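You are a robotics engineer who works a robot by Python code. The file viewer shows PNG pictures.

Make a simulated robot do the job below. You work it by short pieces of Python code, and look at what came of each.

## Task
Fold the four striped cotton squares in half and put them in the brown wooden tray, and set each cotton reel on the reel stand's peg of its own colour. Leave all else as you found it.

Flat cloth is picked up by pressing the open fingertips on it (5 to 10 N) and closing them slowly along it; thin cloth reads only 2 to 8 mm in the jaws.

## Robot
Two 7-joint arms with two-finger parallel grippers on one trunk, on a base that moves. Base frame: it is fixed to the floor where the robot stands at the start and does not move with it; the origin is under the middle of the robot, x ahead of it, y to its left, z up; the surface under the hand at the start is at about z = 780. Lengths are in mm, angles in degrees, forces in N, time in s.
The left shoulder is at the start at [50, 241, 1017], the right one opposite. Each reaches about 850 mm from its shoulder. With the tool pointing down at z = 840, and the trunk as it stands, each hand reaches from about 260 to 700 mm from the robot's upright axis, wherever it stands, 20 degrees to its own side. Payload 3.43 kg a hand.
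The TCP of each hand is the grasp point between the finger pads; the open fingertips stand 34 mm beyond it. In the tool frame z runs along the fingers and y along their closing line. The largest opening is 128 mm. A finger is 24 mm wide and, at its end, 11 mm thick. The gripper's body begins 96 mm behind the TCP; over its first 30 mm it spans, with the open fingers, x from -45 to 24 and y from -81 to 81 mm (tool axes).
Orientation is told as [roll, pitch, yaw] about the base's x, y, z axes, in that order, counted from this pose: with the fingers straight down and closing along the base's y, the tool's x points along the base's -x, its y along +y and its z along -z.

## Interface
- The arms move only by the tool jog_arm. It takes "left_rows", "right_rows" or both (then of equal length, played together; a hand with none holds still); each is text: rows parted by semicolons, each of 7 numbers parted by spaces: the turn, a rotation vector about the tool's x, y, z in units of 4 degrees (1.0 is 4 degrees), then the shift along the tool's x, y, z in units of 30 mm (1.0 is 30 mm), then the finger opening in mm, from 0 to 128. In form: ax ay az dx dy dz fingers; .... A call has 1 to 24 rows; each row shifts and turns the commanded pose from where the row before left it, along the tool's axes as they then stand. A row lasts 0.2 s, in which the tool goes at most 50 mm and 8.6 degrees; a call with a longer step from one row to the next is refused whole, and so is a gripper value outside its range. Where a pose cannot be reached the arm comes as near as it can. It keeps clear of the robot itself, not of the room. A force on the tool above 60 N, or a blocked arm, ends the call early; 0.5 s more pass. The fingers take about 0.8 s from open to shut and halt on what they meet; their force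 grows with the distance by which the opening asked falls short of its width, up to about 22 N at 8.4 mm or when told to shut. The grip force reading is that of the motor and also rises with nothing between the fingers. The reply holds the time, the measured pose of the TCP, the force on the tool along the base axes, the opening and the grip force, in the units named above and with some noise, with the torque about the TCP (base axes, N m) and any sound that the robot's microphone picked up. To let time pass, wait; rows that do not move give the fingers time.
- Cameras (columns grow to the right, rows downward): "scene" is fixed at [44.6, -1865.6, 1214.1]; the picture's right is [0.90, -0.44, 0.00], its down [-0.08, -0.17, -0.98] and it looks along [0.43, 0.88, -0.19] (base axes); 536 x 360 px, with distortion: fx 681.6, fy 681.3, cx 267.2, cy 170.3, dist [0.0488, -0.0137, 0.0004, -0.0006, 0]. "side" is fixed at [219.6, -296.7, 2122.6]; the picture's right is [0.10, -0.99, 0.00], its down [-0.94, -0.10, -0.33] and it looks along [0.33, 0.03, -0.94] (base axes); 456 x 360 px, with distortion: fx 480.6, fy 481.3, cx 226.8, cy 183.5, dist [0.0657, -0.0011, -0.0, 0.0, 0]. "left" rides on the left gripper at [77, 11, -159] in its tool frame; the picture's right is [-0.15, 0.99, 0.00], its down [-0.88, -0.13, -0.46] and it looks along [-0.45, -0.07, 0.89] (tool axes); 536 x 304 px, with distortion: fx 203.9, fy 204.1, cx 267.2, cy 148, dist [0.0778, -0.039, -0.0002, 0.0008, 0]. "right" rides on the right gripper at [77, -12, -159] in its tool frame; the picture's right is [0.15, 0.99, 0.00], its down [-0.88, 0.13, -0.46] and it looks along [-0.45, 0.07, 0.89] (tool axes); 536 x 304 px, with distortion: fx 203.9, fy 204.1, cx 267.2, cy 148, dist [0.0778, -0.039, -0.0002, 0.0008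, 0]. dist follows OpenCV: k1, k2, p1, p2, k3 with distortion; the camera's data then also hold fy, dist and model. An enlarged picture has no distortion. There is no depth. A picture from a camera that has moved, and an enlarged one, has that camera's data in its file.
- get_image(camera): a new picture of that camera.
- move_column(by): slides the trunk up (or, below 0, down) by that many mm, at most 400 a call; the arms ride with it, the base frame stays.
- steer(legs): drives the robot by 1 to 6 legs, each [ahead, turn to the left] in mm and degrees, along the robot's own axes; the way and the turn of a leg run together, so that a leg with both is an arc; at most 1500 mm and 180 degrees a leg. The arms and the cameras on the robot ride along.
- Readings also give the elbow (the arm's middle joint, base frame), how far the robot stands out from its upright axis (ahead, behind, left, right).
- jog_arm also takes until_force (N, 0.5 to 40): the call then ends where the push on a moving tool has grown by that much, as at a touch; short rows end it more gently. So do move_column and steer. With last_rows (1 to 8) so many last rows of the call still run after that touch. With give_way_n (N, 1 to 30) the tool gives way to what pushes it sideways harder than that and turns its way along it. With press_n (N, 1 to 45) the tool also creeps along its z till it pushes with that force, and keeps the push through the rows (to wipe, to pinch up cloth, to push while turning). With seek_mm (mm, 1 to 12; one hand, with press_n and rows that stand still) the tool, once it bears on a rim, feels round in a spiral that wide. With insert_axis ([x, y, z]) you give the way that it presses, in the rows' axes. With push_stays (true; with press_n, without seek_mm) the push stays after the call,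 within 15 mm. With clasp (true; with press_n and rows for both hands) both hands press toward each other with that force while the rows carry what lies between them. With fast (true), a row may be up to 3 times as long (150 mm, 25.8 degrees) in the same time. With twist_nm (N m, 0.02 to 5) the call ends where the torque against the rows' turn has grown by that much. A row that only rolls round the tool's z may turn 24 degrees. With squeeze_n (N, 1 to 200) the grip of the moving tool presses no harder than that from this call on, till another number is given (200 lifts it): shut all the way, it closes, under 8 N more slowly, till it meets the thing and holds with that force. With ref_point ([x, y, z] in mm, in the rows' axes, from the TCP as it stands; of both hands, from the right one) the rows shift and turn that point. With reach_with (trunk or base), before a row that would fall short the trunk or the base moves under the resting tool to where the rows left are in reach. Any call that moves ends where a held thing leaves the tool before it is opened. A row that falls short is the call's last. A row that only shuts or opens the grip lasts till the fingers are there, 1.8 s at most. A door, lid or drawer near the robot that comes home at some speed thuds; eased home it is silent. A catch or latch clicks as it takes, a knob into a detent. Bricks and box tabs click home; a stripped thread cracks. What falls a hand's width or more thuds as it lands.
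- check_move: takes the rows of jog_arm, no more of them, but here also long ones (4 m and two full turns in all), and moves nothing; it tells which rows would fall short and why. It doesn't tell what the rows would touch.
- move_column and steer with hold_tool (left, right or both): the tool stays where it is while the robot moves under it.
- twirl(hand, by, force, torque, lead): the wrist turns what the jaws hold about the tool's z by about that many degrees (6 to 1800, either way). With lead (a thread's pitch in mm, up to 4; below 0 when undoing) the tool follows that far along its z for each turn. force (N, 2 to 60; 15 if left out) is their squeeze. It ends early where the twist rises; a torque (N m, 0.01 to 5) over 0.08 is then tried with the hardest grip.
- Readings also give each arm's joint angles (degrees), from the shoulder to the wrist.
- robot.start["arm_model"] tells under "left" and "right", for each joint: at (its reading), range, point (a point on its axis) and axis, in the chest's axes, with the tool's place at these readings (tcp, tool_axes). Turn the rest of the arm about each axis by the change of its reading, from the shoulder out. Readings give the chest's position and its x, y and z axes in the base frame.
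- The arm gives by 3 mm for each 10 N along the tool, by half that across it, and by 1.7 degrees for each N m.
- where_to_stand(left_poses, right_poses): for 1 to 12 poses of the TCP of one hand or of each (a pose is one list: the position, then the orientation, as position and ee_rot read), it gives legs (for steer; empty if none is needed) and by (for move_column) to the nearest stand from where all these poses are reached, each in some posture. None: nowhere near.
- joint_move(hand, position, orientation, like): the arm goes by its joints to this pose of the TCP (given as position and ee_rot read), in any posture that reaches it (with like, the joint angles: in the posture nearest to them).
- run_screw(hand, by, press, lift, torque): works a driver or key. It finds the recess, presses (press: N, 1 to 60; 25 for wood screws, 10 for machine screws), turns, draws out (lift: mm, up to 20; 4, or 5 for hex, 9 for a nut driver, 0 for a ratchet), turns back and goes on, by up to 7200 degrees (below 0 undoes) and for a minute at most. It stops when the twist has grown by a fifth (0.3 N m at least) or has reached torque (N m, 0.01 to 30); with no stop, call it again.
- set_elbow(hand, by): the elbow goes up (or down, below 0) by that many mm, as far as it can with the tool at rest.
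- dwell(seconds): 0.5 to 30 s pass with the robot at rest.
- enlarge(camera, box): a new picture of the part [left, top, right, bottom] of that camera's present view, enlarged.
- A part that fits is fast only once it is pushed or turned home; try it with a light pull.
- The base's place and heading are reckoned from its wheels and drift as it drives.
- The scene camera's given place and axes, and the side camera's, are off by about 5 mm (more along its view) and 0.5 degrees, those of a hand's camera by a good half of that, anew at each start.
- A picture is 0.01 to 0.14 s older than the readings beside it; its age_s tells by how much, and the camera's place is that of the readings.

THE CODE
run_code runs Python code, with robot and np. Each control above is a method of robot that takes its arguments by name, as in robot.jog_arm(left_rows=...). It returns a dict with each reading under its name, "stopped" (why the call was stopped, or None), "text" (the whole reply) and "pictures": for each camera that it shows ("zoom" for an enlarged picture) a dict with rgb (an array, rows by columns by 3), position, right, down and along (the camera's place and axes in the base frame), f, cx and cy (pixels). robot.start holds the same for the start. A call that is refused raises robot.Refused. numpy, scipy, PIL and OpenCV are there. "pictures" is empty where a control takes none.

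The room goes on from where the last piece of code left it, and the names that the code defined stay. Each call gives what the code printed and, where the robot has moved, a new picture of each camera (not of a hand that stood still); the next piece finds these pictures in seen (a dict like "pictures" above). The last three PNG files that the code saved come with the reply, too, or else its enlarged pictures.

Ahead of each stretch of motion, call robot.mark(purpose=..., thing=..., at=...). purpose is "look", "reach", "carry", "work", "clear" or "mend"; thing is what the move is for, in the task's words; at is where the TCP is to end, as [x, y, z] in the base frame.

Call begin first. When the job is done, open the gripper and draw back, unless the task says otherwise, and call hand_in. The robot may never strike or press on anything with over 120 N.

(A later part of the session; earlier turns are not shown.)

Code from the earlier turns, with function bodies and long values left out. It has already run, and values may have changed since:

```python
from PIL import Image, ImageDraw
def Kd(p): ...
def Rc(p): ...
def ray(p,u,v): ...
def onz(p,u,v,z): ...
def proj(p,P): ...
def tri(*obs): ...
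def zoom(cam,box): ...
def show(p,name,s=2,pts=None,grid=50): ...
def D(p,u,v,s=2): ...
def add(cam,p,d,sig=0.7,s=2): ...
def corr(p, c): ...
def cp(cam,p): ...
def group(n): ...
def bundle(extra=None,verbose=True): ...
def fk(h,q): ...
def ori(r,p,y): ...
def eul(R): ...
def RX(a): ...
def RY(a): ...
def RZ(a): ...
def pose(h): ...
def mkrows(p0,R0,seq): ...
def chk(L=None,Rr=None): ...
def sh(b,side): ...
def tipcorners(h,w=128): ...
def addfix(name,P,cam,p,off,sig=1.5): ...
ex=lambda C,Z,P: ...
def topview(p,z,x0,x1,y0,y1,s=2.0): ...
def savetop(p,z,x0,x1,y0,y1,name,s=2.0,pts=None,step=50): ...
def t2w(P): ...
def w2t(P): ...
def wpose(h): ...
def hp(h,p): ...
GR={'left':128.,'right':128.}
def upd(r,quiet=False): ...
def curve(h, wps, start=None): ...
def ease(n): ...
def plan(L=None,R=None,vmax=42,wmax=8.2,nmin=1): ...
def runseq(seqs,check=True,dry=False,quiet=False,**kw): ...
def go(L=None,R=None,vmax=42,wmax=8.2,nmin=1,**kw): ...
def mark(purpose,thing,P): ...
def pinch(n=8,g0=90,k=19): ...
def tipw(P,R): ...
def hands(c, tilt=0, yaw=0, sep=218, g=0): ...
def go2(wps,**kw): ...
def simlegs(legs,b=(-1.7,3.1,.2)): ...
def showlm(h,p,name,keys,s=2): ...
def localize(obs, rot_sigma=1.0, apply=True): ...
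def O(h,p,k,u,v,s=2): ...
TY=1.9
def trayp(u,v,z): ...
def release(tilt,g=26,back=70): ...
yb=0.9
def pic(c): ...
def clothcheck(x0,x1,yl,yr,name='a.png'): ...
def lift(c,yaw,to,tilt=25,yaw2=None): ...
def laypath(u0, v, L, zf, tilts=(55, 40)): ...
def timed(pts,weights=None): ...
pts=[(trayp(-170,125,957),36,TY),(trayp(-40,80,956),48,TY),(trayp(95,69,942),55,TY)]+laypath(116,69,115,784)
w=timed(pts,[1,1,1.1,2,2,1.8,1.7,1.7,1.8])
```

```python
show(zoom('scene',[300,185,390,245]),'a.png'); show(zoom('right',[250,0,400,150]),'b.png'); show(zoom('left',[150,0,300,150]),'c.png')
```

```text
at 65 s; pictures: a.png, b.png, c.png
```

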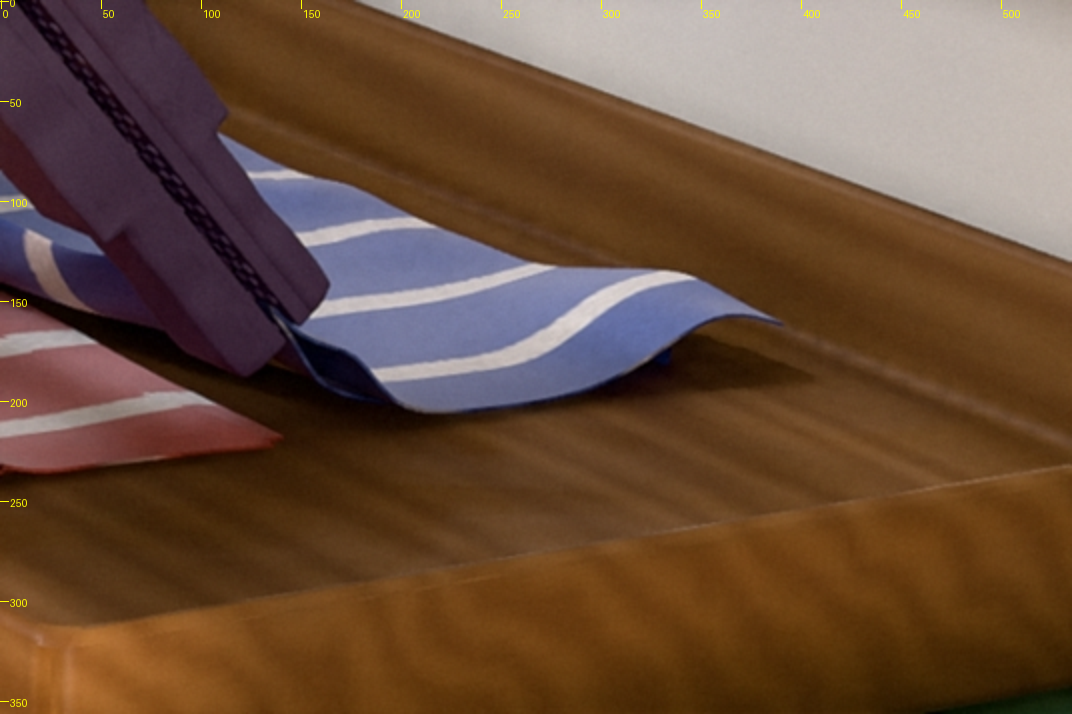

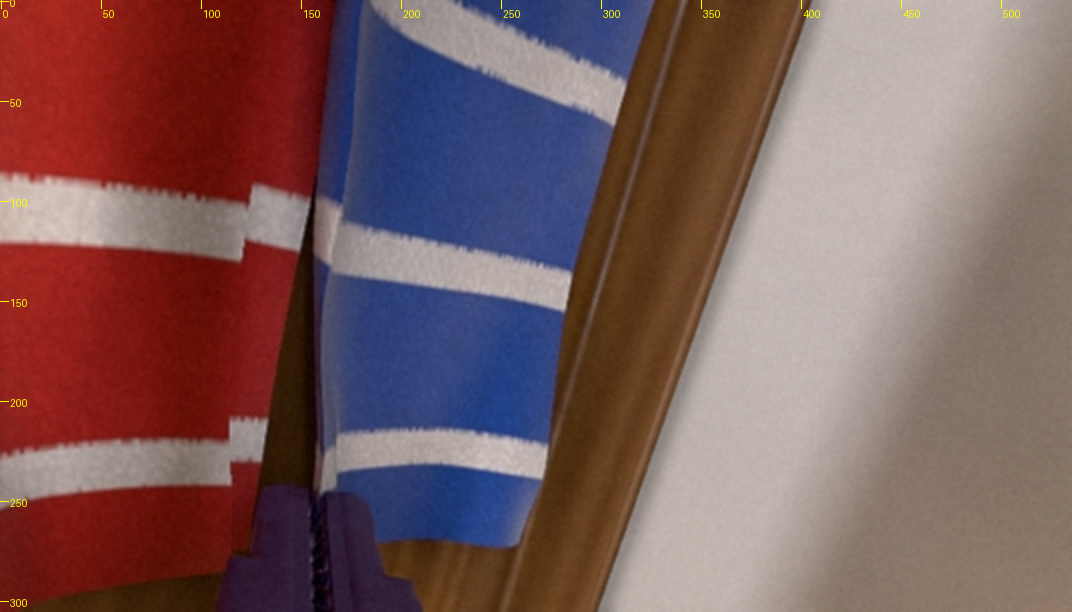

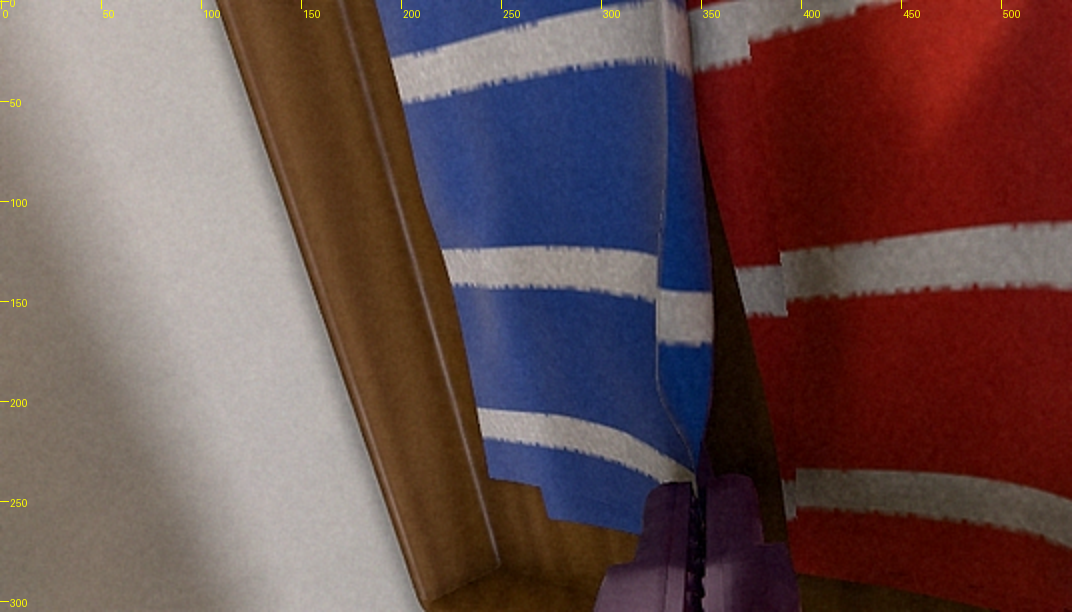

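```python
e=(trayp(-24,69,808),40,TY)
mark('mend','blue striped cotton square',hands(*e)[0][0])
go2([(.5,trayp(-6,69,810),40,TY),(1,*e)],vmax=10)
show(zoom('scene',[250,165,390,259]),'a.png'); show(zoom('right',[250,0,400,150]),'b.png'); show(zoom('left',[150,0,300,150]),'c.png')
```

```text
t 66.2 stopped: None
  left [ 747.  -362.1  833.7] [-40.1   0.   91.7] F [0.7, 0.3, -0.9] w 2.1 21.8 q [110.4, 15.6, -118.1, 89.6, -112.3, 63.5, 1.5] el [476.0, -107.0, 1114.0]
  right [ 754.4 -580.   835. ] [ 39.9   0.  -87.8] F [1.2, 3.2, 0.2] w 2.4 2.6 q [111.8, 27.7, -122.2, 88.8, -107.1, 45.5, -25.4] el [391.0, -779.0, 1112.0]
   left joints allow a turn about the tool's z of [180.0, -210.0]
   right joints allow a turn about the tool's z of [210.0, -150.0]
  base [108.5, -381.9, -5.5] chest [111.0, -381.0, 1016.9]
at 66 s; pictures: scene, right, left, side, a.png, b.png, c.png
```

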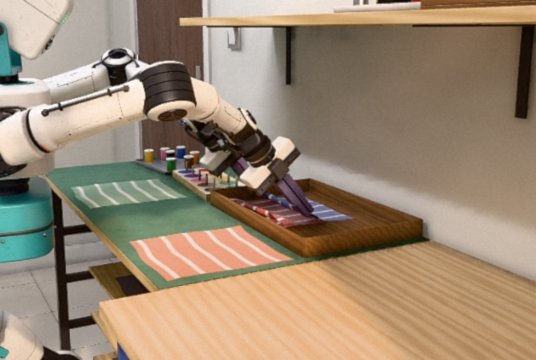

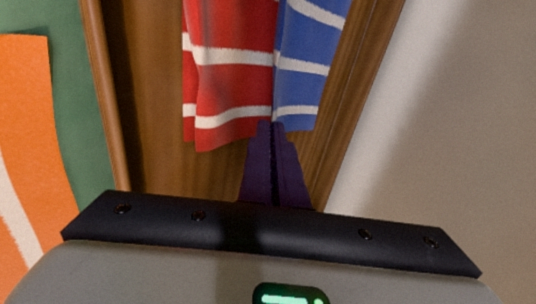

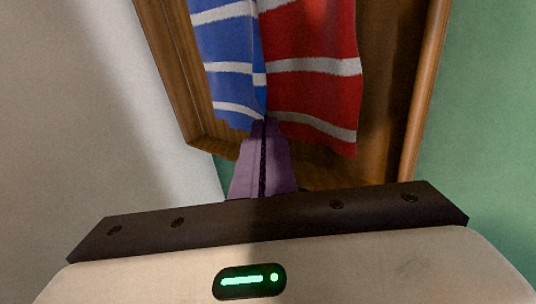

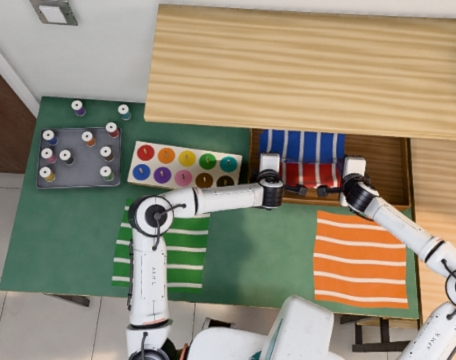

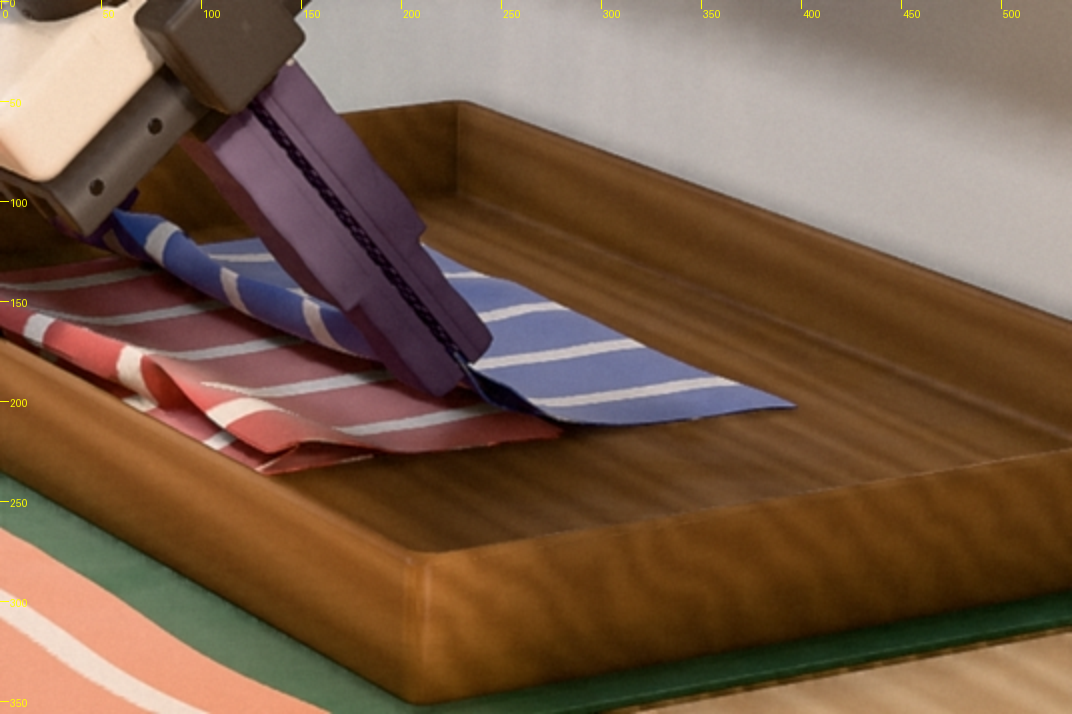

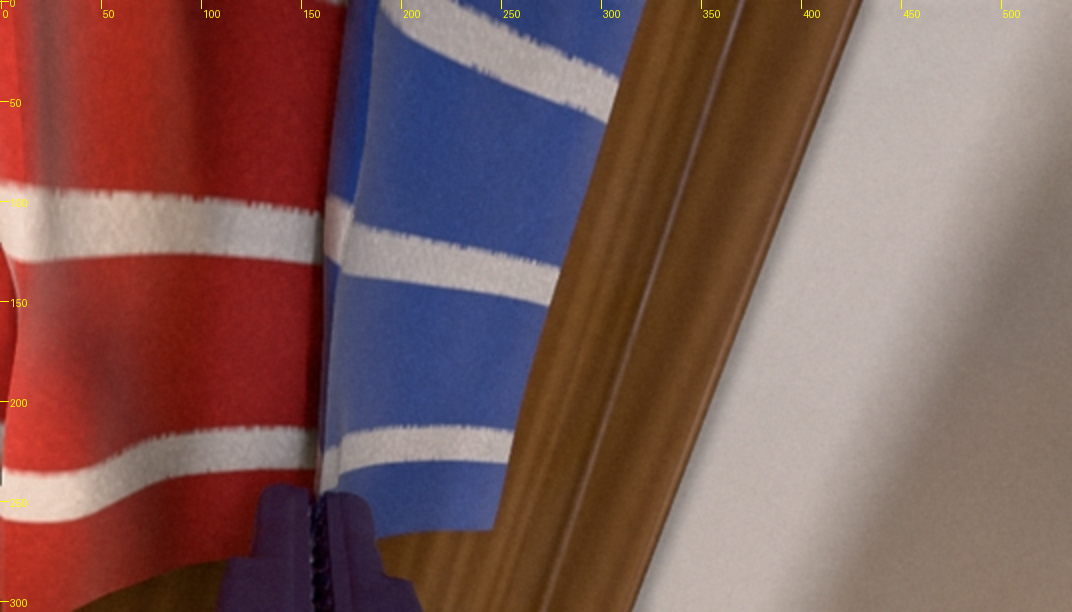

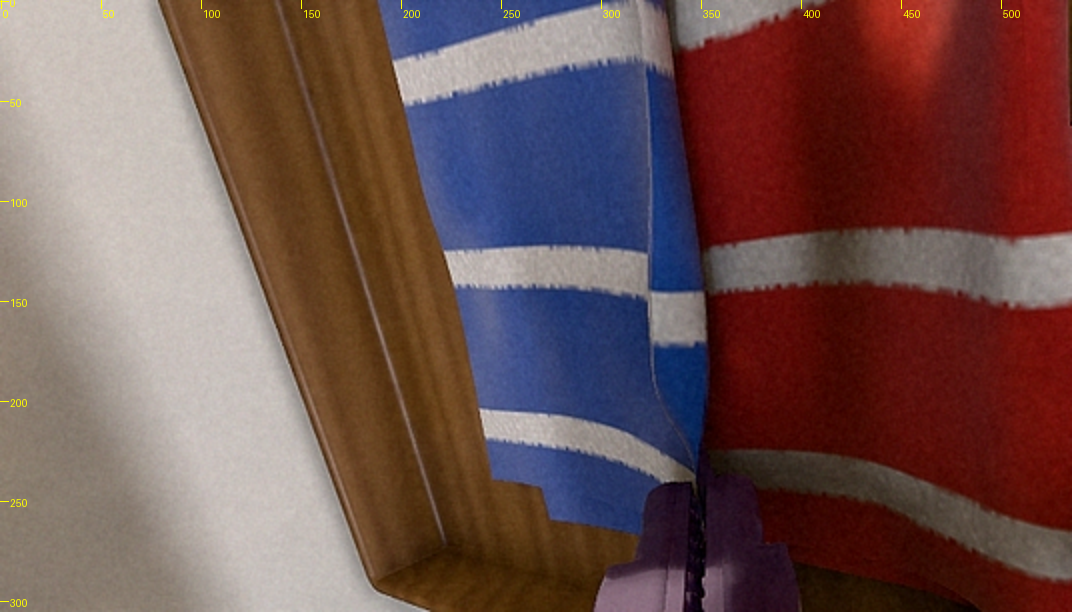

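```python
s=release(40,g=22,back=75); mark('clear','blue striped cotton square',s['left'][-1][0]); runseq(s)
show(zoom('scene',[220,160,390,274]),'a.png'); zt=zoom('side',[240,115,380,225]); savetop(cp('side',zt),786,640,900,-680,-300,'b.png',s=3)
zl=zoom('left',[130,0,370,136]); zr=zoom('right',[170,0,410,136])
a=topview(hp('left',zl),786,660,940,-470,-310,3); b=topview(hp('right',zr),786,660,940,-630,-470,3); Image.fromarray(np.hstack([a,b])).save('c.png')
```

```text
t 68.6 stopped: None
  left [ 698.6 -363.4  903.6] [-40.2   0.   91.7] F [-0.4, 0.6, -2.0] w 22.1 0.0 q [119.1, 18.6, -112.9, 99.3, -106.0, 71.5, 2.4] el [456.0, -90.0, 1156.0]
  right [ 706.3 -581.7  903.8] [ 39.9   0.  -87.8] F [0.0, 2.5, 0.1] w 22.4 0.1 q [122.4, 33.7, -120.3, 100.5, -101.9, 52.6, -25.4] el [353.0, -805.0, 1151.0]
   left joints allow a turn about the tool's z of [170.0, -210.0]
   right joints allow a turn about the tool's z of [200.0, -150.0]
  base [108.5, -381.9, -5.5] chest [111.3, -381.0, 1016.8]
at 69 s; pictures: scene, right, left, side, a.png, b.png, c.png
```

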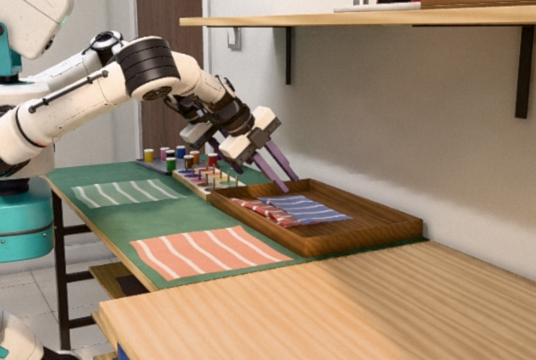

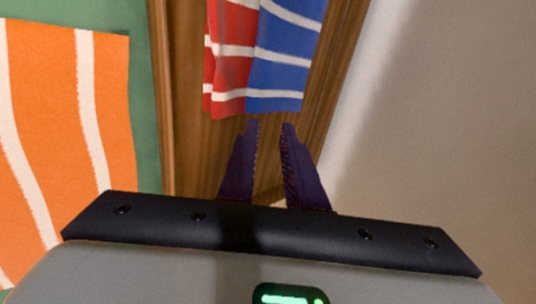

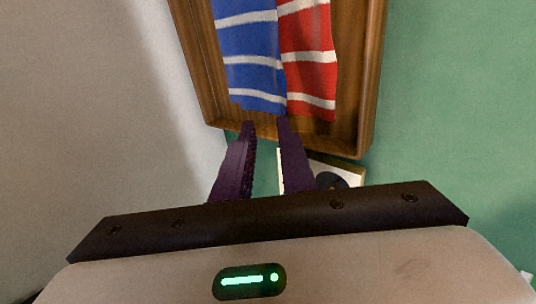

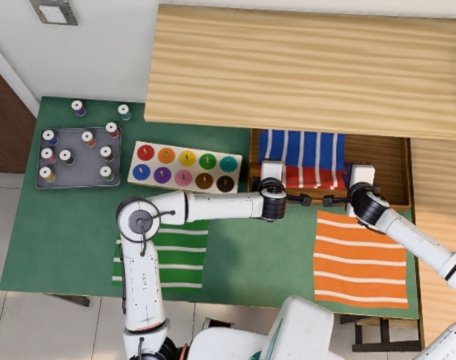

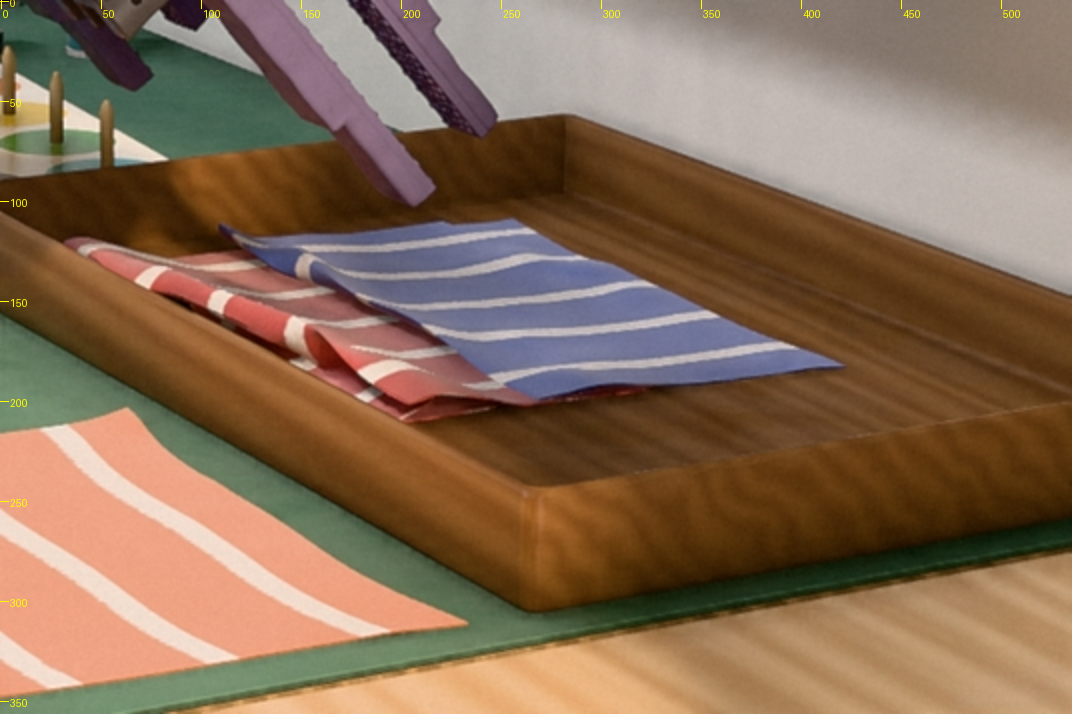

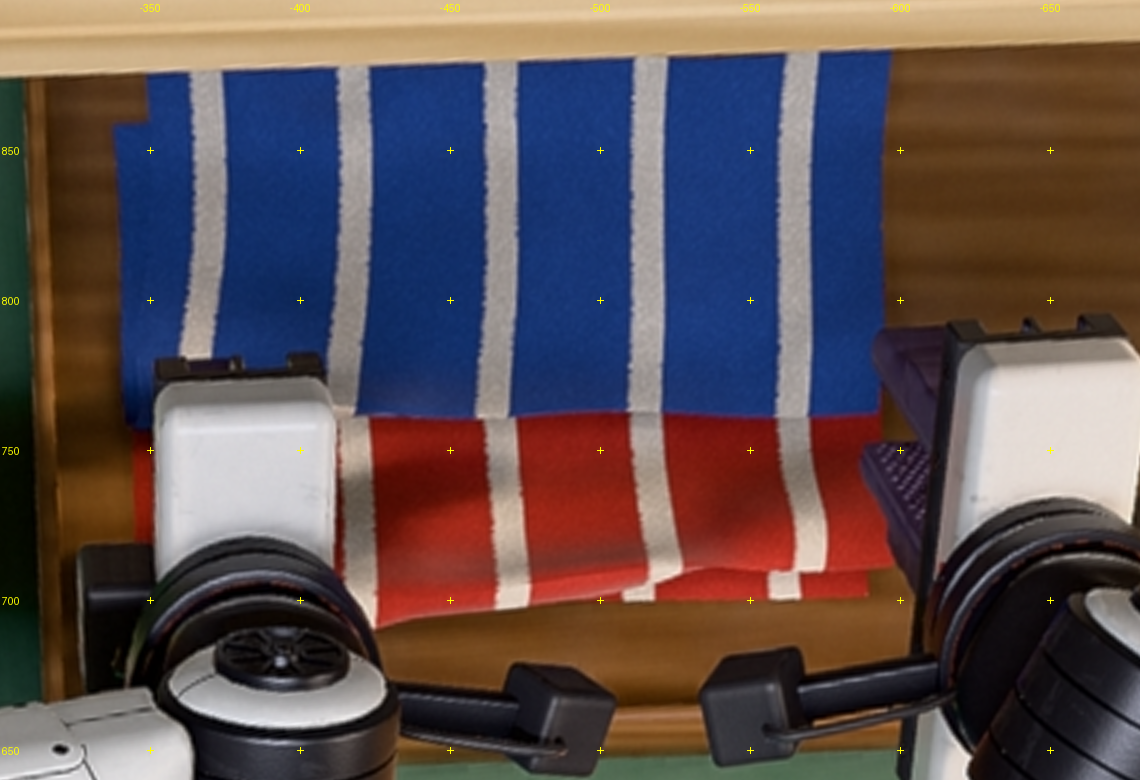

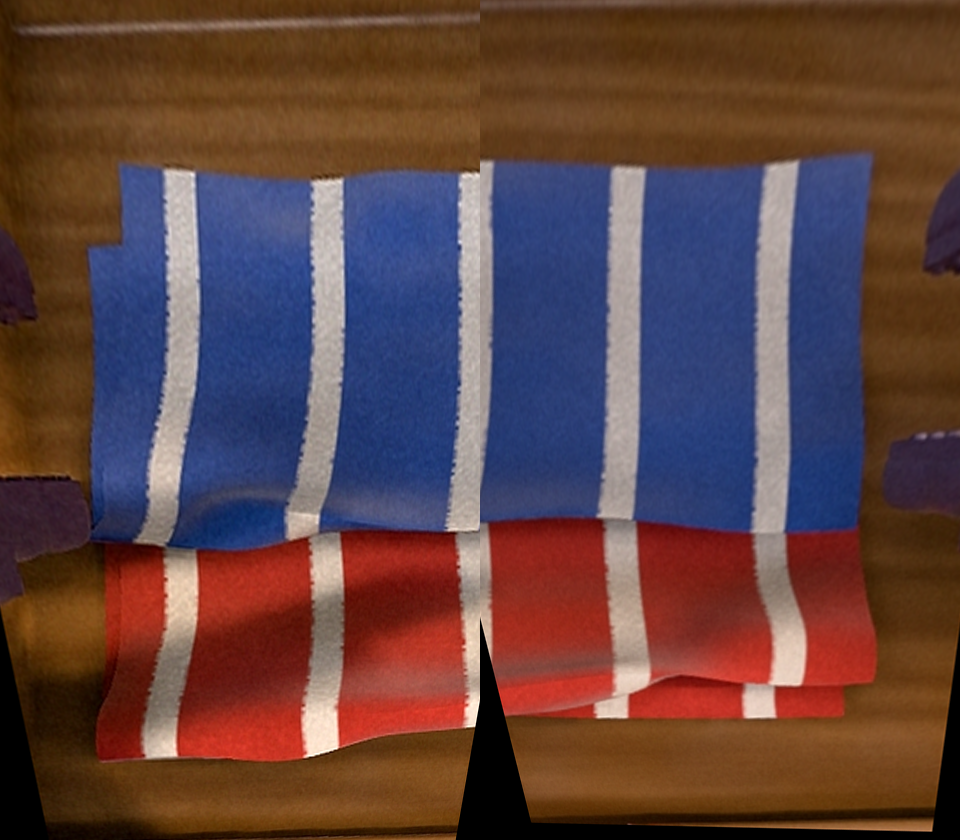

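```python
co=np.array([508.7,-645.5,0]); yo=0.7
w=[(.5,[585,-575,868],18,yo,218,50),(.83,[513,-640,822],2,yo,218,64),(1,[*co[:2],788],0,yo,218,64)]
mark('reach','orange striped cotton square',hands([*co[:2],788],0,yo)[0][0])
go2(w,vmax=40,wmax=7)
clothcheck(360,660,-537,-755)
```

```text
t 71.4 stopped: None
  left [ 506.8 -536.7  821.2] [-0.2  0.  90.5] F [0.7, -0.8, 0.9] w 64.8 0.1 q [105.1, -9.2, -100.2, 75.2, -72.3, 82.0, -1.2] el [469.0, -242.0, 1093.0]
  right [ 509.9 -754.9  821.9] [ -0.   -0.2 -89.5] F [-1.3, 1.0, 1.1] w 64.3 0.1 q [124.1, 62.0, -125.2, 106.8, -76.7, 81.7, -58.0] el [251.0, -904.1, 1097.0]
   left joints allow a turn about the tool's z of [170.0, -180.0]
   right joints allow a turn about the tool's z of [230.0, -110.0]
  base [108.5, -381.9, -5.5] chest [111.1, -381.0, 1017.0]
at 71 s; pictures: scene, right, left, side, a.png
```

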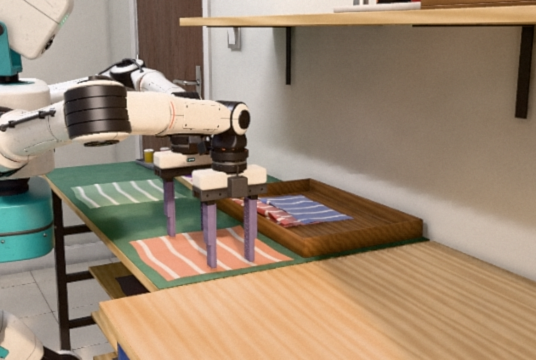

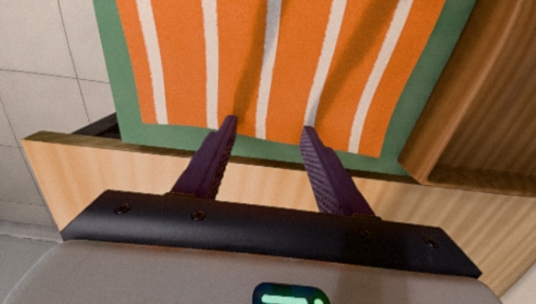

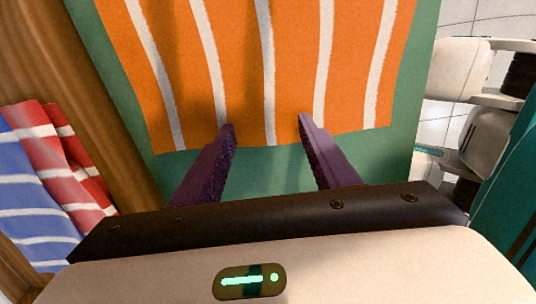

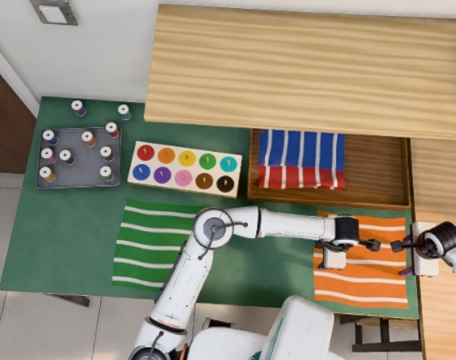

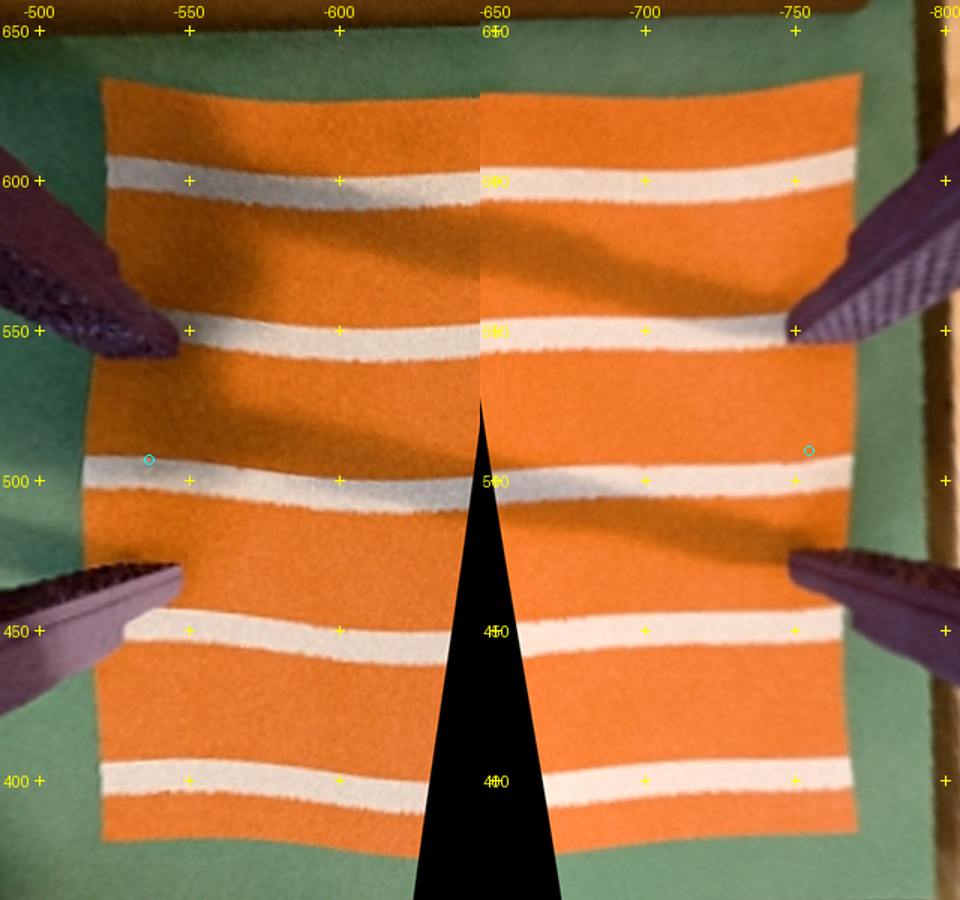

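```python
def pinch(n=8,g0=64,k=12,dl=0,dr=0):
    gs=[g0,g0]+list(np.linspace(g0,8,k+1)[1:])+[0,0,0]
    rows=lambda d:'; '.join('0 0 0 0 %.4f 0 %.1f'%(d/30 if i==0 else 0,g) for i,g in enumerate(gs))
    r=upd(robot.jog_arm(left_rows=rows(-dl),right_rows=rows(dr),press_n=n)); GR['left']=GR['right']=0.
    return r
mark('work','orange striped cotton square',hands([*co[:2],781],0,yo)[0][0])
r=pinch(dl=0.5,dr=-1.0)
clothcheck(360,660,-537,-755); show(zoom('scene',[120,200,300,321]),'b.png')
```

```text
t 82.4 stopped: None
  left [ 507.1 -537.7  815.6] [ 0.   0.3 90.6] F [-0.9, -0.4, 8.8] w 2.7 21.9 q [104.3, -9.3, -100.5, 75.0, -72.8, 81.4, -1.2] el [470.0, -243.0, 1088.0]
  right [ 508.2 -752.7  815.2] [  0.1   0.2 -89.4] F [-3.1, 3.3, 8.2] w 3.4 6.7 q [122.8, 62.5, -124.9, 107.2, -77.4, 80.8, -57.8] el [251.0, -905.0, 1093.0]
   left_mean force [-0.32, -0.7, 7.48]
   right_mean force [-1.36, 2.2, 7.48]
   left joints allow a turn about the tool's z of [170.0, -180.0]
   right joints allow a turn about the tool's z of [230.0, -110.0]
  base [108.5, -381.9, -5.5] chest [110.1, -380.4, 1017.1]
at 82 s; pictures: scene, right, left, side, a.png, b.png
```

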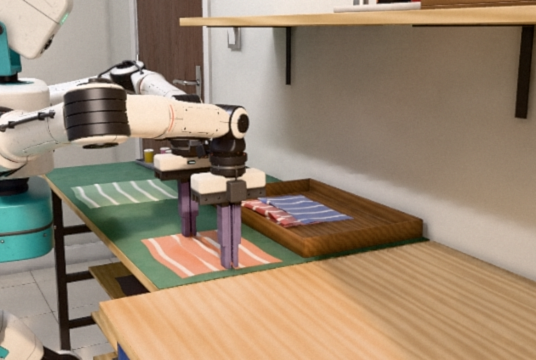

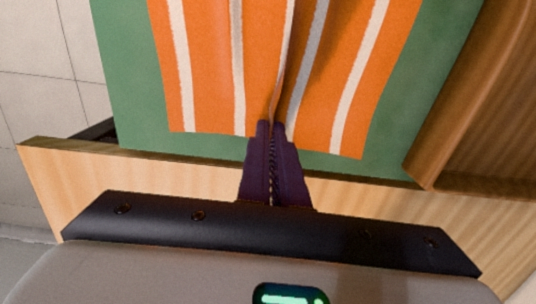

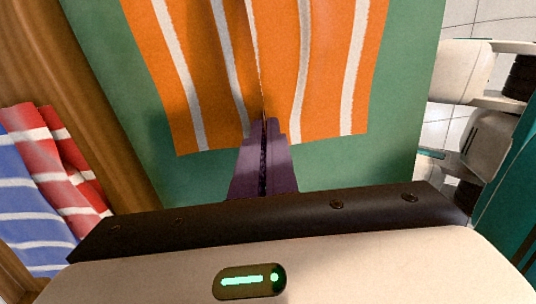

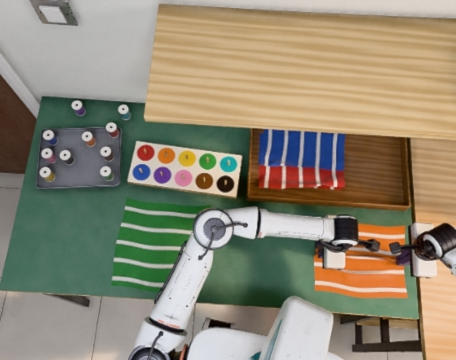

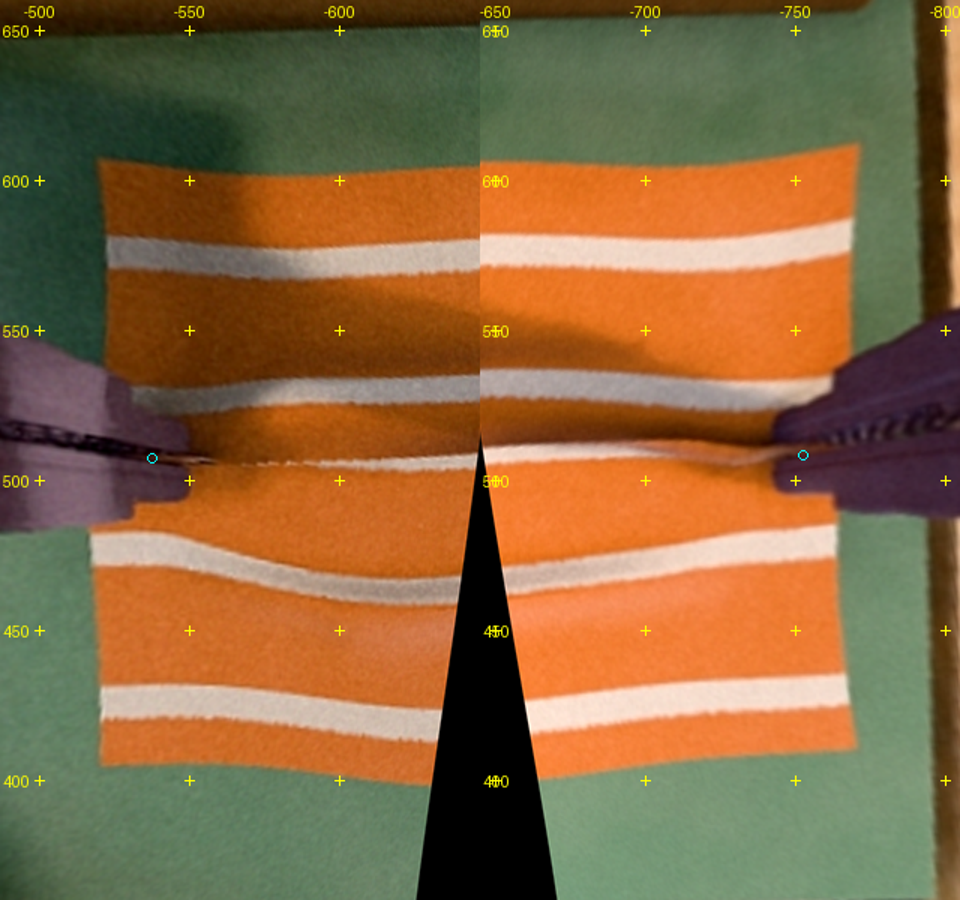

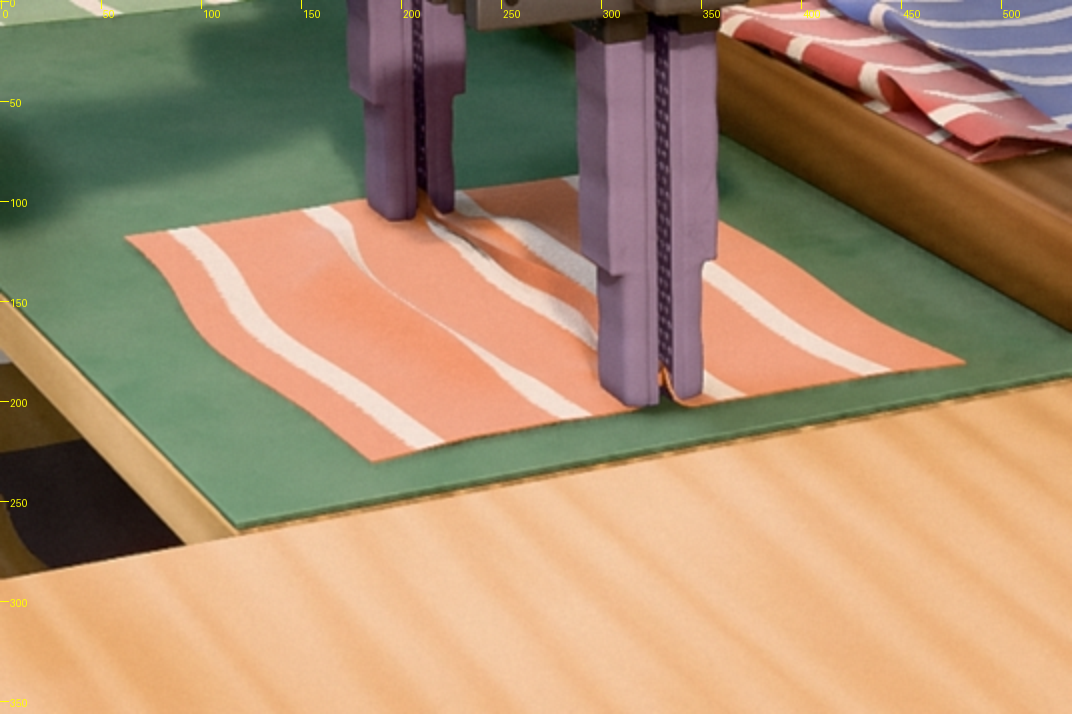

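```python
to=[550,-630,950]
mark('work','orange striped cotton square',hands(to,30,yo)[0][0])
def hands(c,tilt=0,yaw=0,sep=None,g=0):
    sep=SEP if sep is None else sep
    o=[]
    for s in(1,-1):
        R=RZ(yaw)@RY(-tilt)@ori(0,0,90*s); o.append((tipw(np.array(c,float)+RZ(yaw)@np.array([0,s*sep/2,0]),R),R,g))
    return o
SEP=215.5
lift([507.7,-645.2],0.4,to,30)
SEP=218
show(zoom('scene',[150,110,330,231]),'a.png')
```

```text
t 85.4 stopped: None
  left [ 532.5 -522.2  975.9] [-30.1  -0.2  90.1] F [-0.7, -3.0, -1.6] w 2.5 21.4 q [127.6, -7.2, -95.5, 86.4, -81.8, 87.5, 8.4] el [420.0, -227.0, 1202.0]
  right [ 533.7 -738.   976.1] [ 30.1   0.  -89.6] F [-0.7, 4.5, -0.9] w 2.8 5.7 q [140.2, 72.3, -113.5, 119.6, -84.4, 81.0, -50.4] el [188.0, -922.0, 1098.0]
   left joints allow a turn about the tool's z of [180.0, -170.0]
   right joints allow a turn about the tool's z of [220.0, -120.0]
  base [108.5, -381.9, -5.5] chest [111.1, -381.0, 1017.5]
at 86 s; pictures: scene, right, left, side, a.png
```

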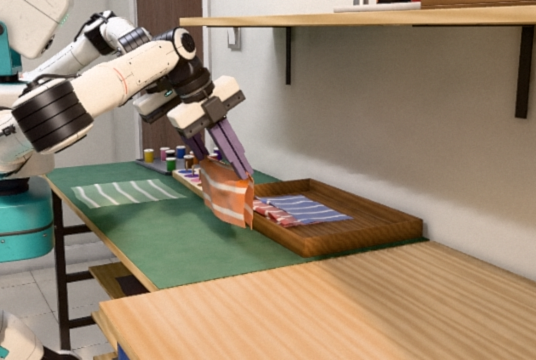

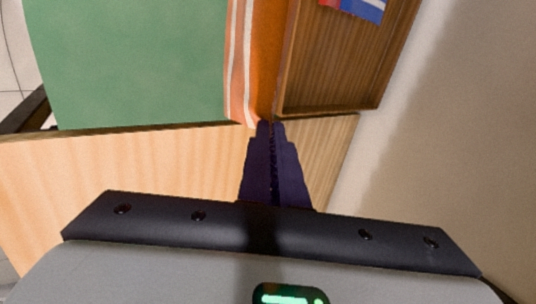

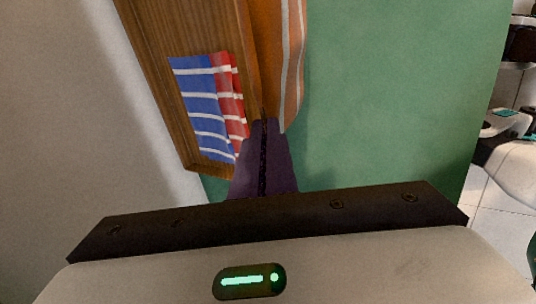

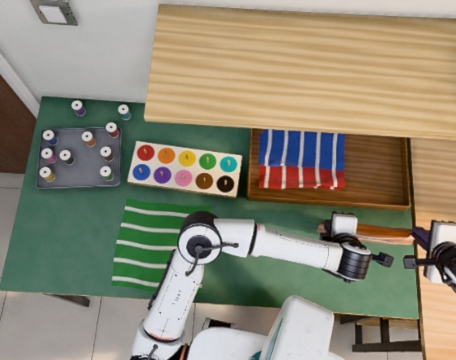

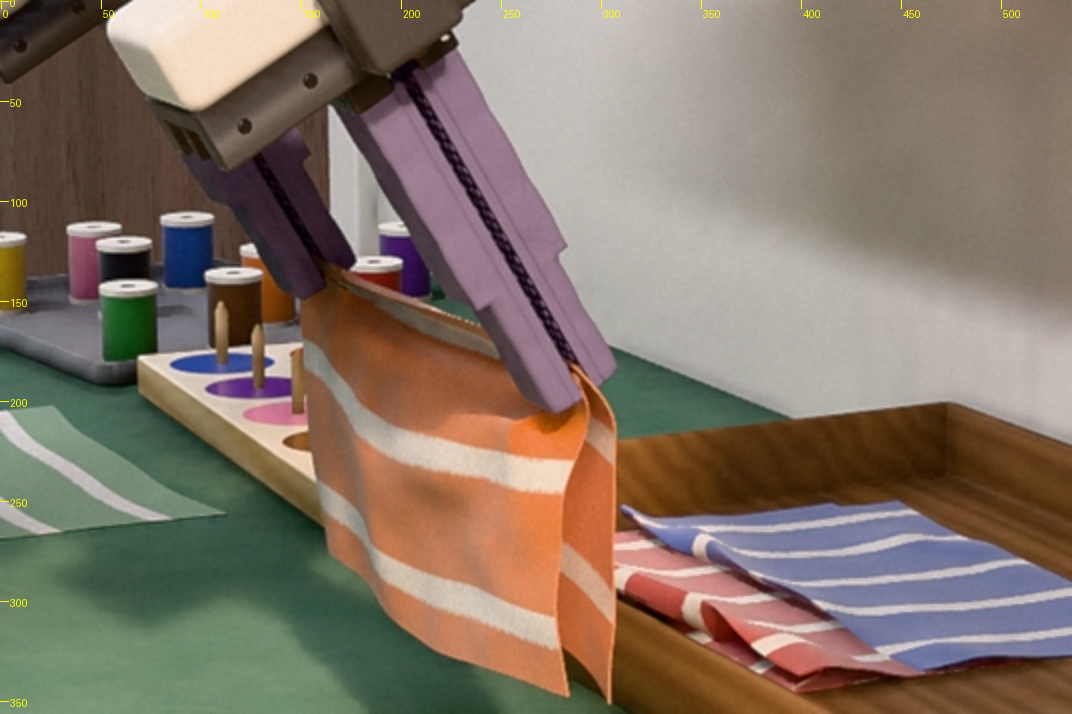

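```python
SEP=215.5; V=-12
pts=[(trayp(-170,-60,953),38,1.2),(trayp(-40,V-8,951),52,TY),(trayp(85,V,938),61,TY),(trayp(122,V,914),62,TY),(trayp(100,V,896),58,TY),(trayp(75,V,876),54,TY),(trayp(45,V,850),49,TY),(trayp(15,V,827),44,TY),(trayp(-10,V,814),40,TY)]
w=timed(pts,[1,1,1.1,2.2,2,1.8,1.7,1.7,1.8])
go2(w,vmax=40,dry=True)
mark('carry','orange striped cotton square',hands(*pts[-1])[0][0])
go2(w,vmax=40,nmin=24)
show(zoom('scene',[240,160,410,274]),'a.png')
```

```text
CHECK 21 every row is in reach
t 91.4 stopped: None
  left [ 763.1 -444.1  840.1] [-39.9   0.   91.9] F [0.9, -2.2, -0.5] w 2.5 21.5 q [106.9, 0.7, -115.5, 70.7, -106.7, 64.8, -3.5] el [480.0, -188.0, 1100.0]
  right [ 770.7 -660.2  839.9] [ 40.    0.  -88.2] F [2.7, 4.8, 0.5] w 2.8 6.0 q [108.1, 36.8, -117.7, 83.7, -103.3, 44.7, -41.3] el [369.0, -820.0, 1089.0]
   left joints allow a turn about the tool's z of [170.0, -200.0]
   right joints allow a turn about the tool's z of [220.0, -130.0]
  base [108.5, -381.9, -5.5] chest [111.0, -381.1, 1017.9]
at 91 s; pictures: scene, right, left, side, a.png
```

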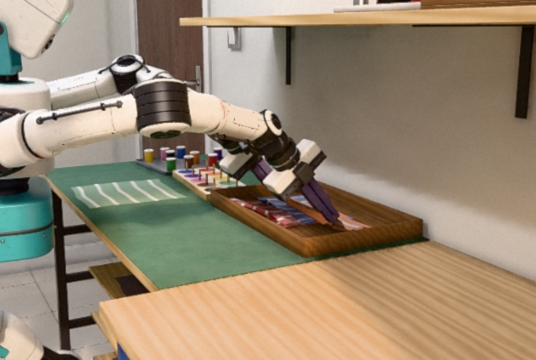

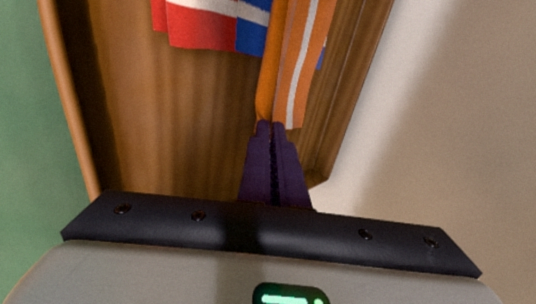

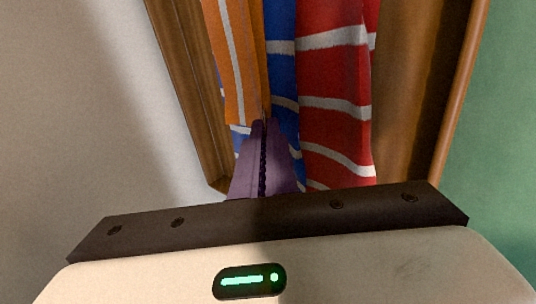

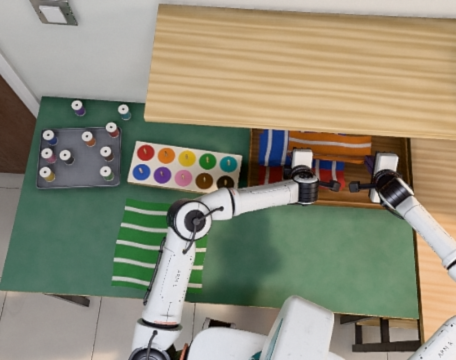

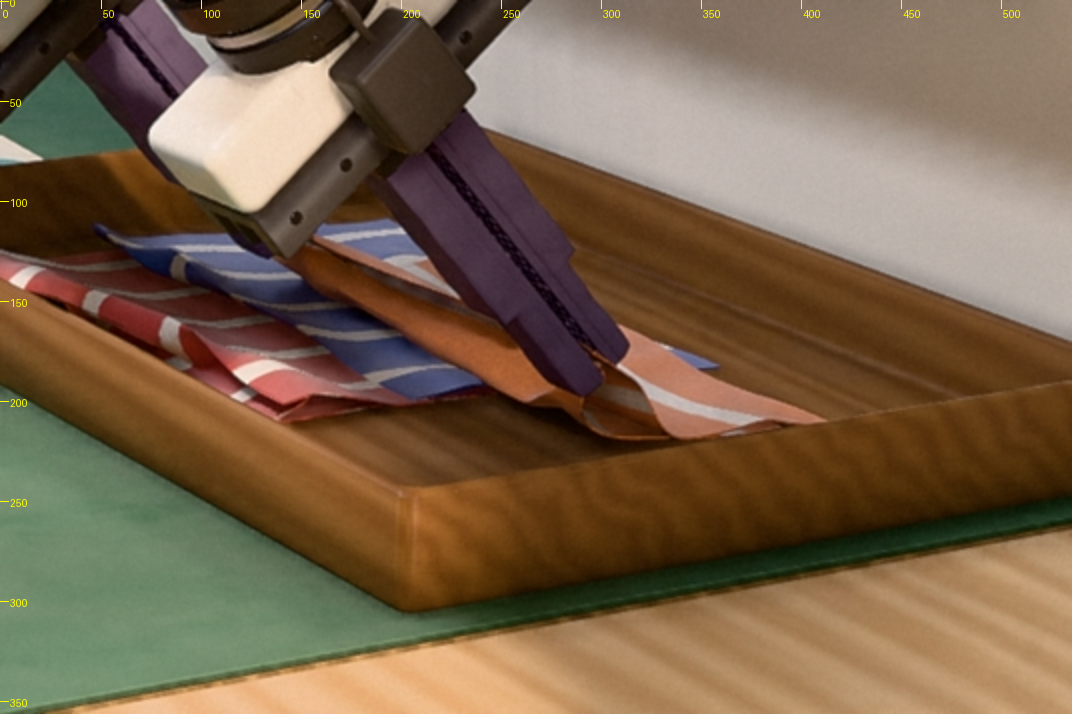

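```python
def trayview(yc,name='c.png',z=787):
    zl=zoom('left',[130,0,370,136]); zr=zoom('right',[170,0,410,136])
    a=topview(hp('left',zl),z,660,940,yc,yc+160,3); b=topview(hp('right',zr),z,660,940,yc-160,yc,3); Image.fromarray(np.hstack([a,b])).save(name)
trayview(-551); zt=zoom('side',[270,115,410,225]); savetop(cp('side',zt),787,640,900,-740,-360,'b.png',s=3); show(zoom('scene',[300,190,390,250]),'a.png')
```

```text
at 91 s; pictures: c.png, b.png, a.png
```

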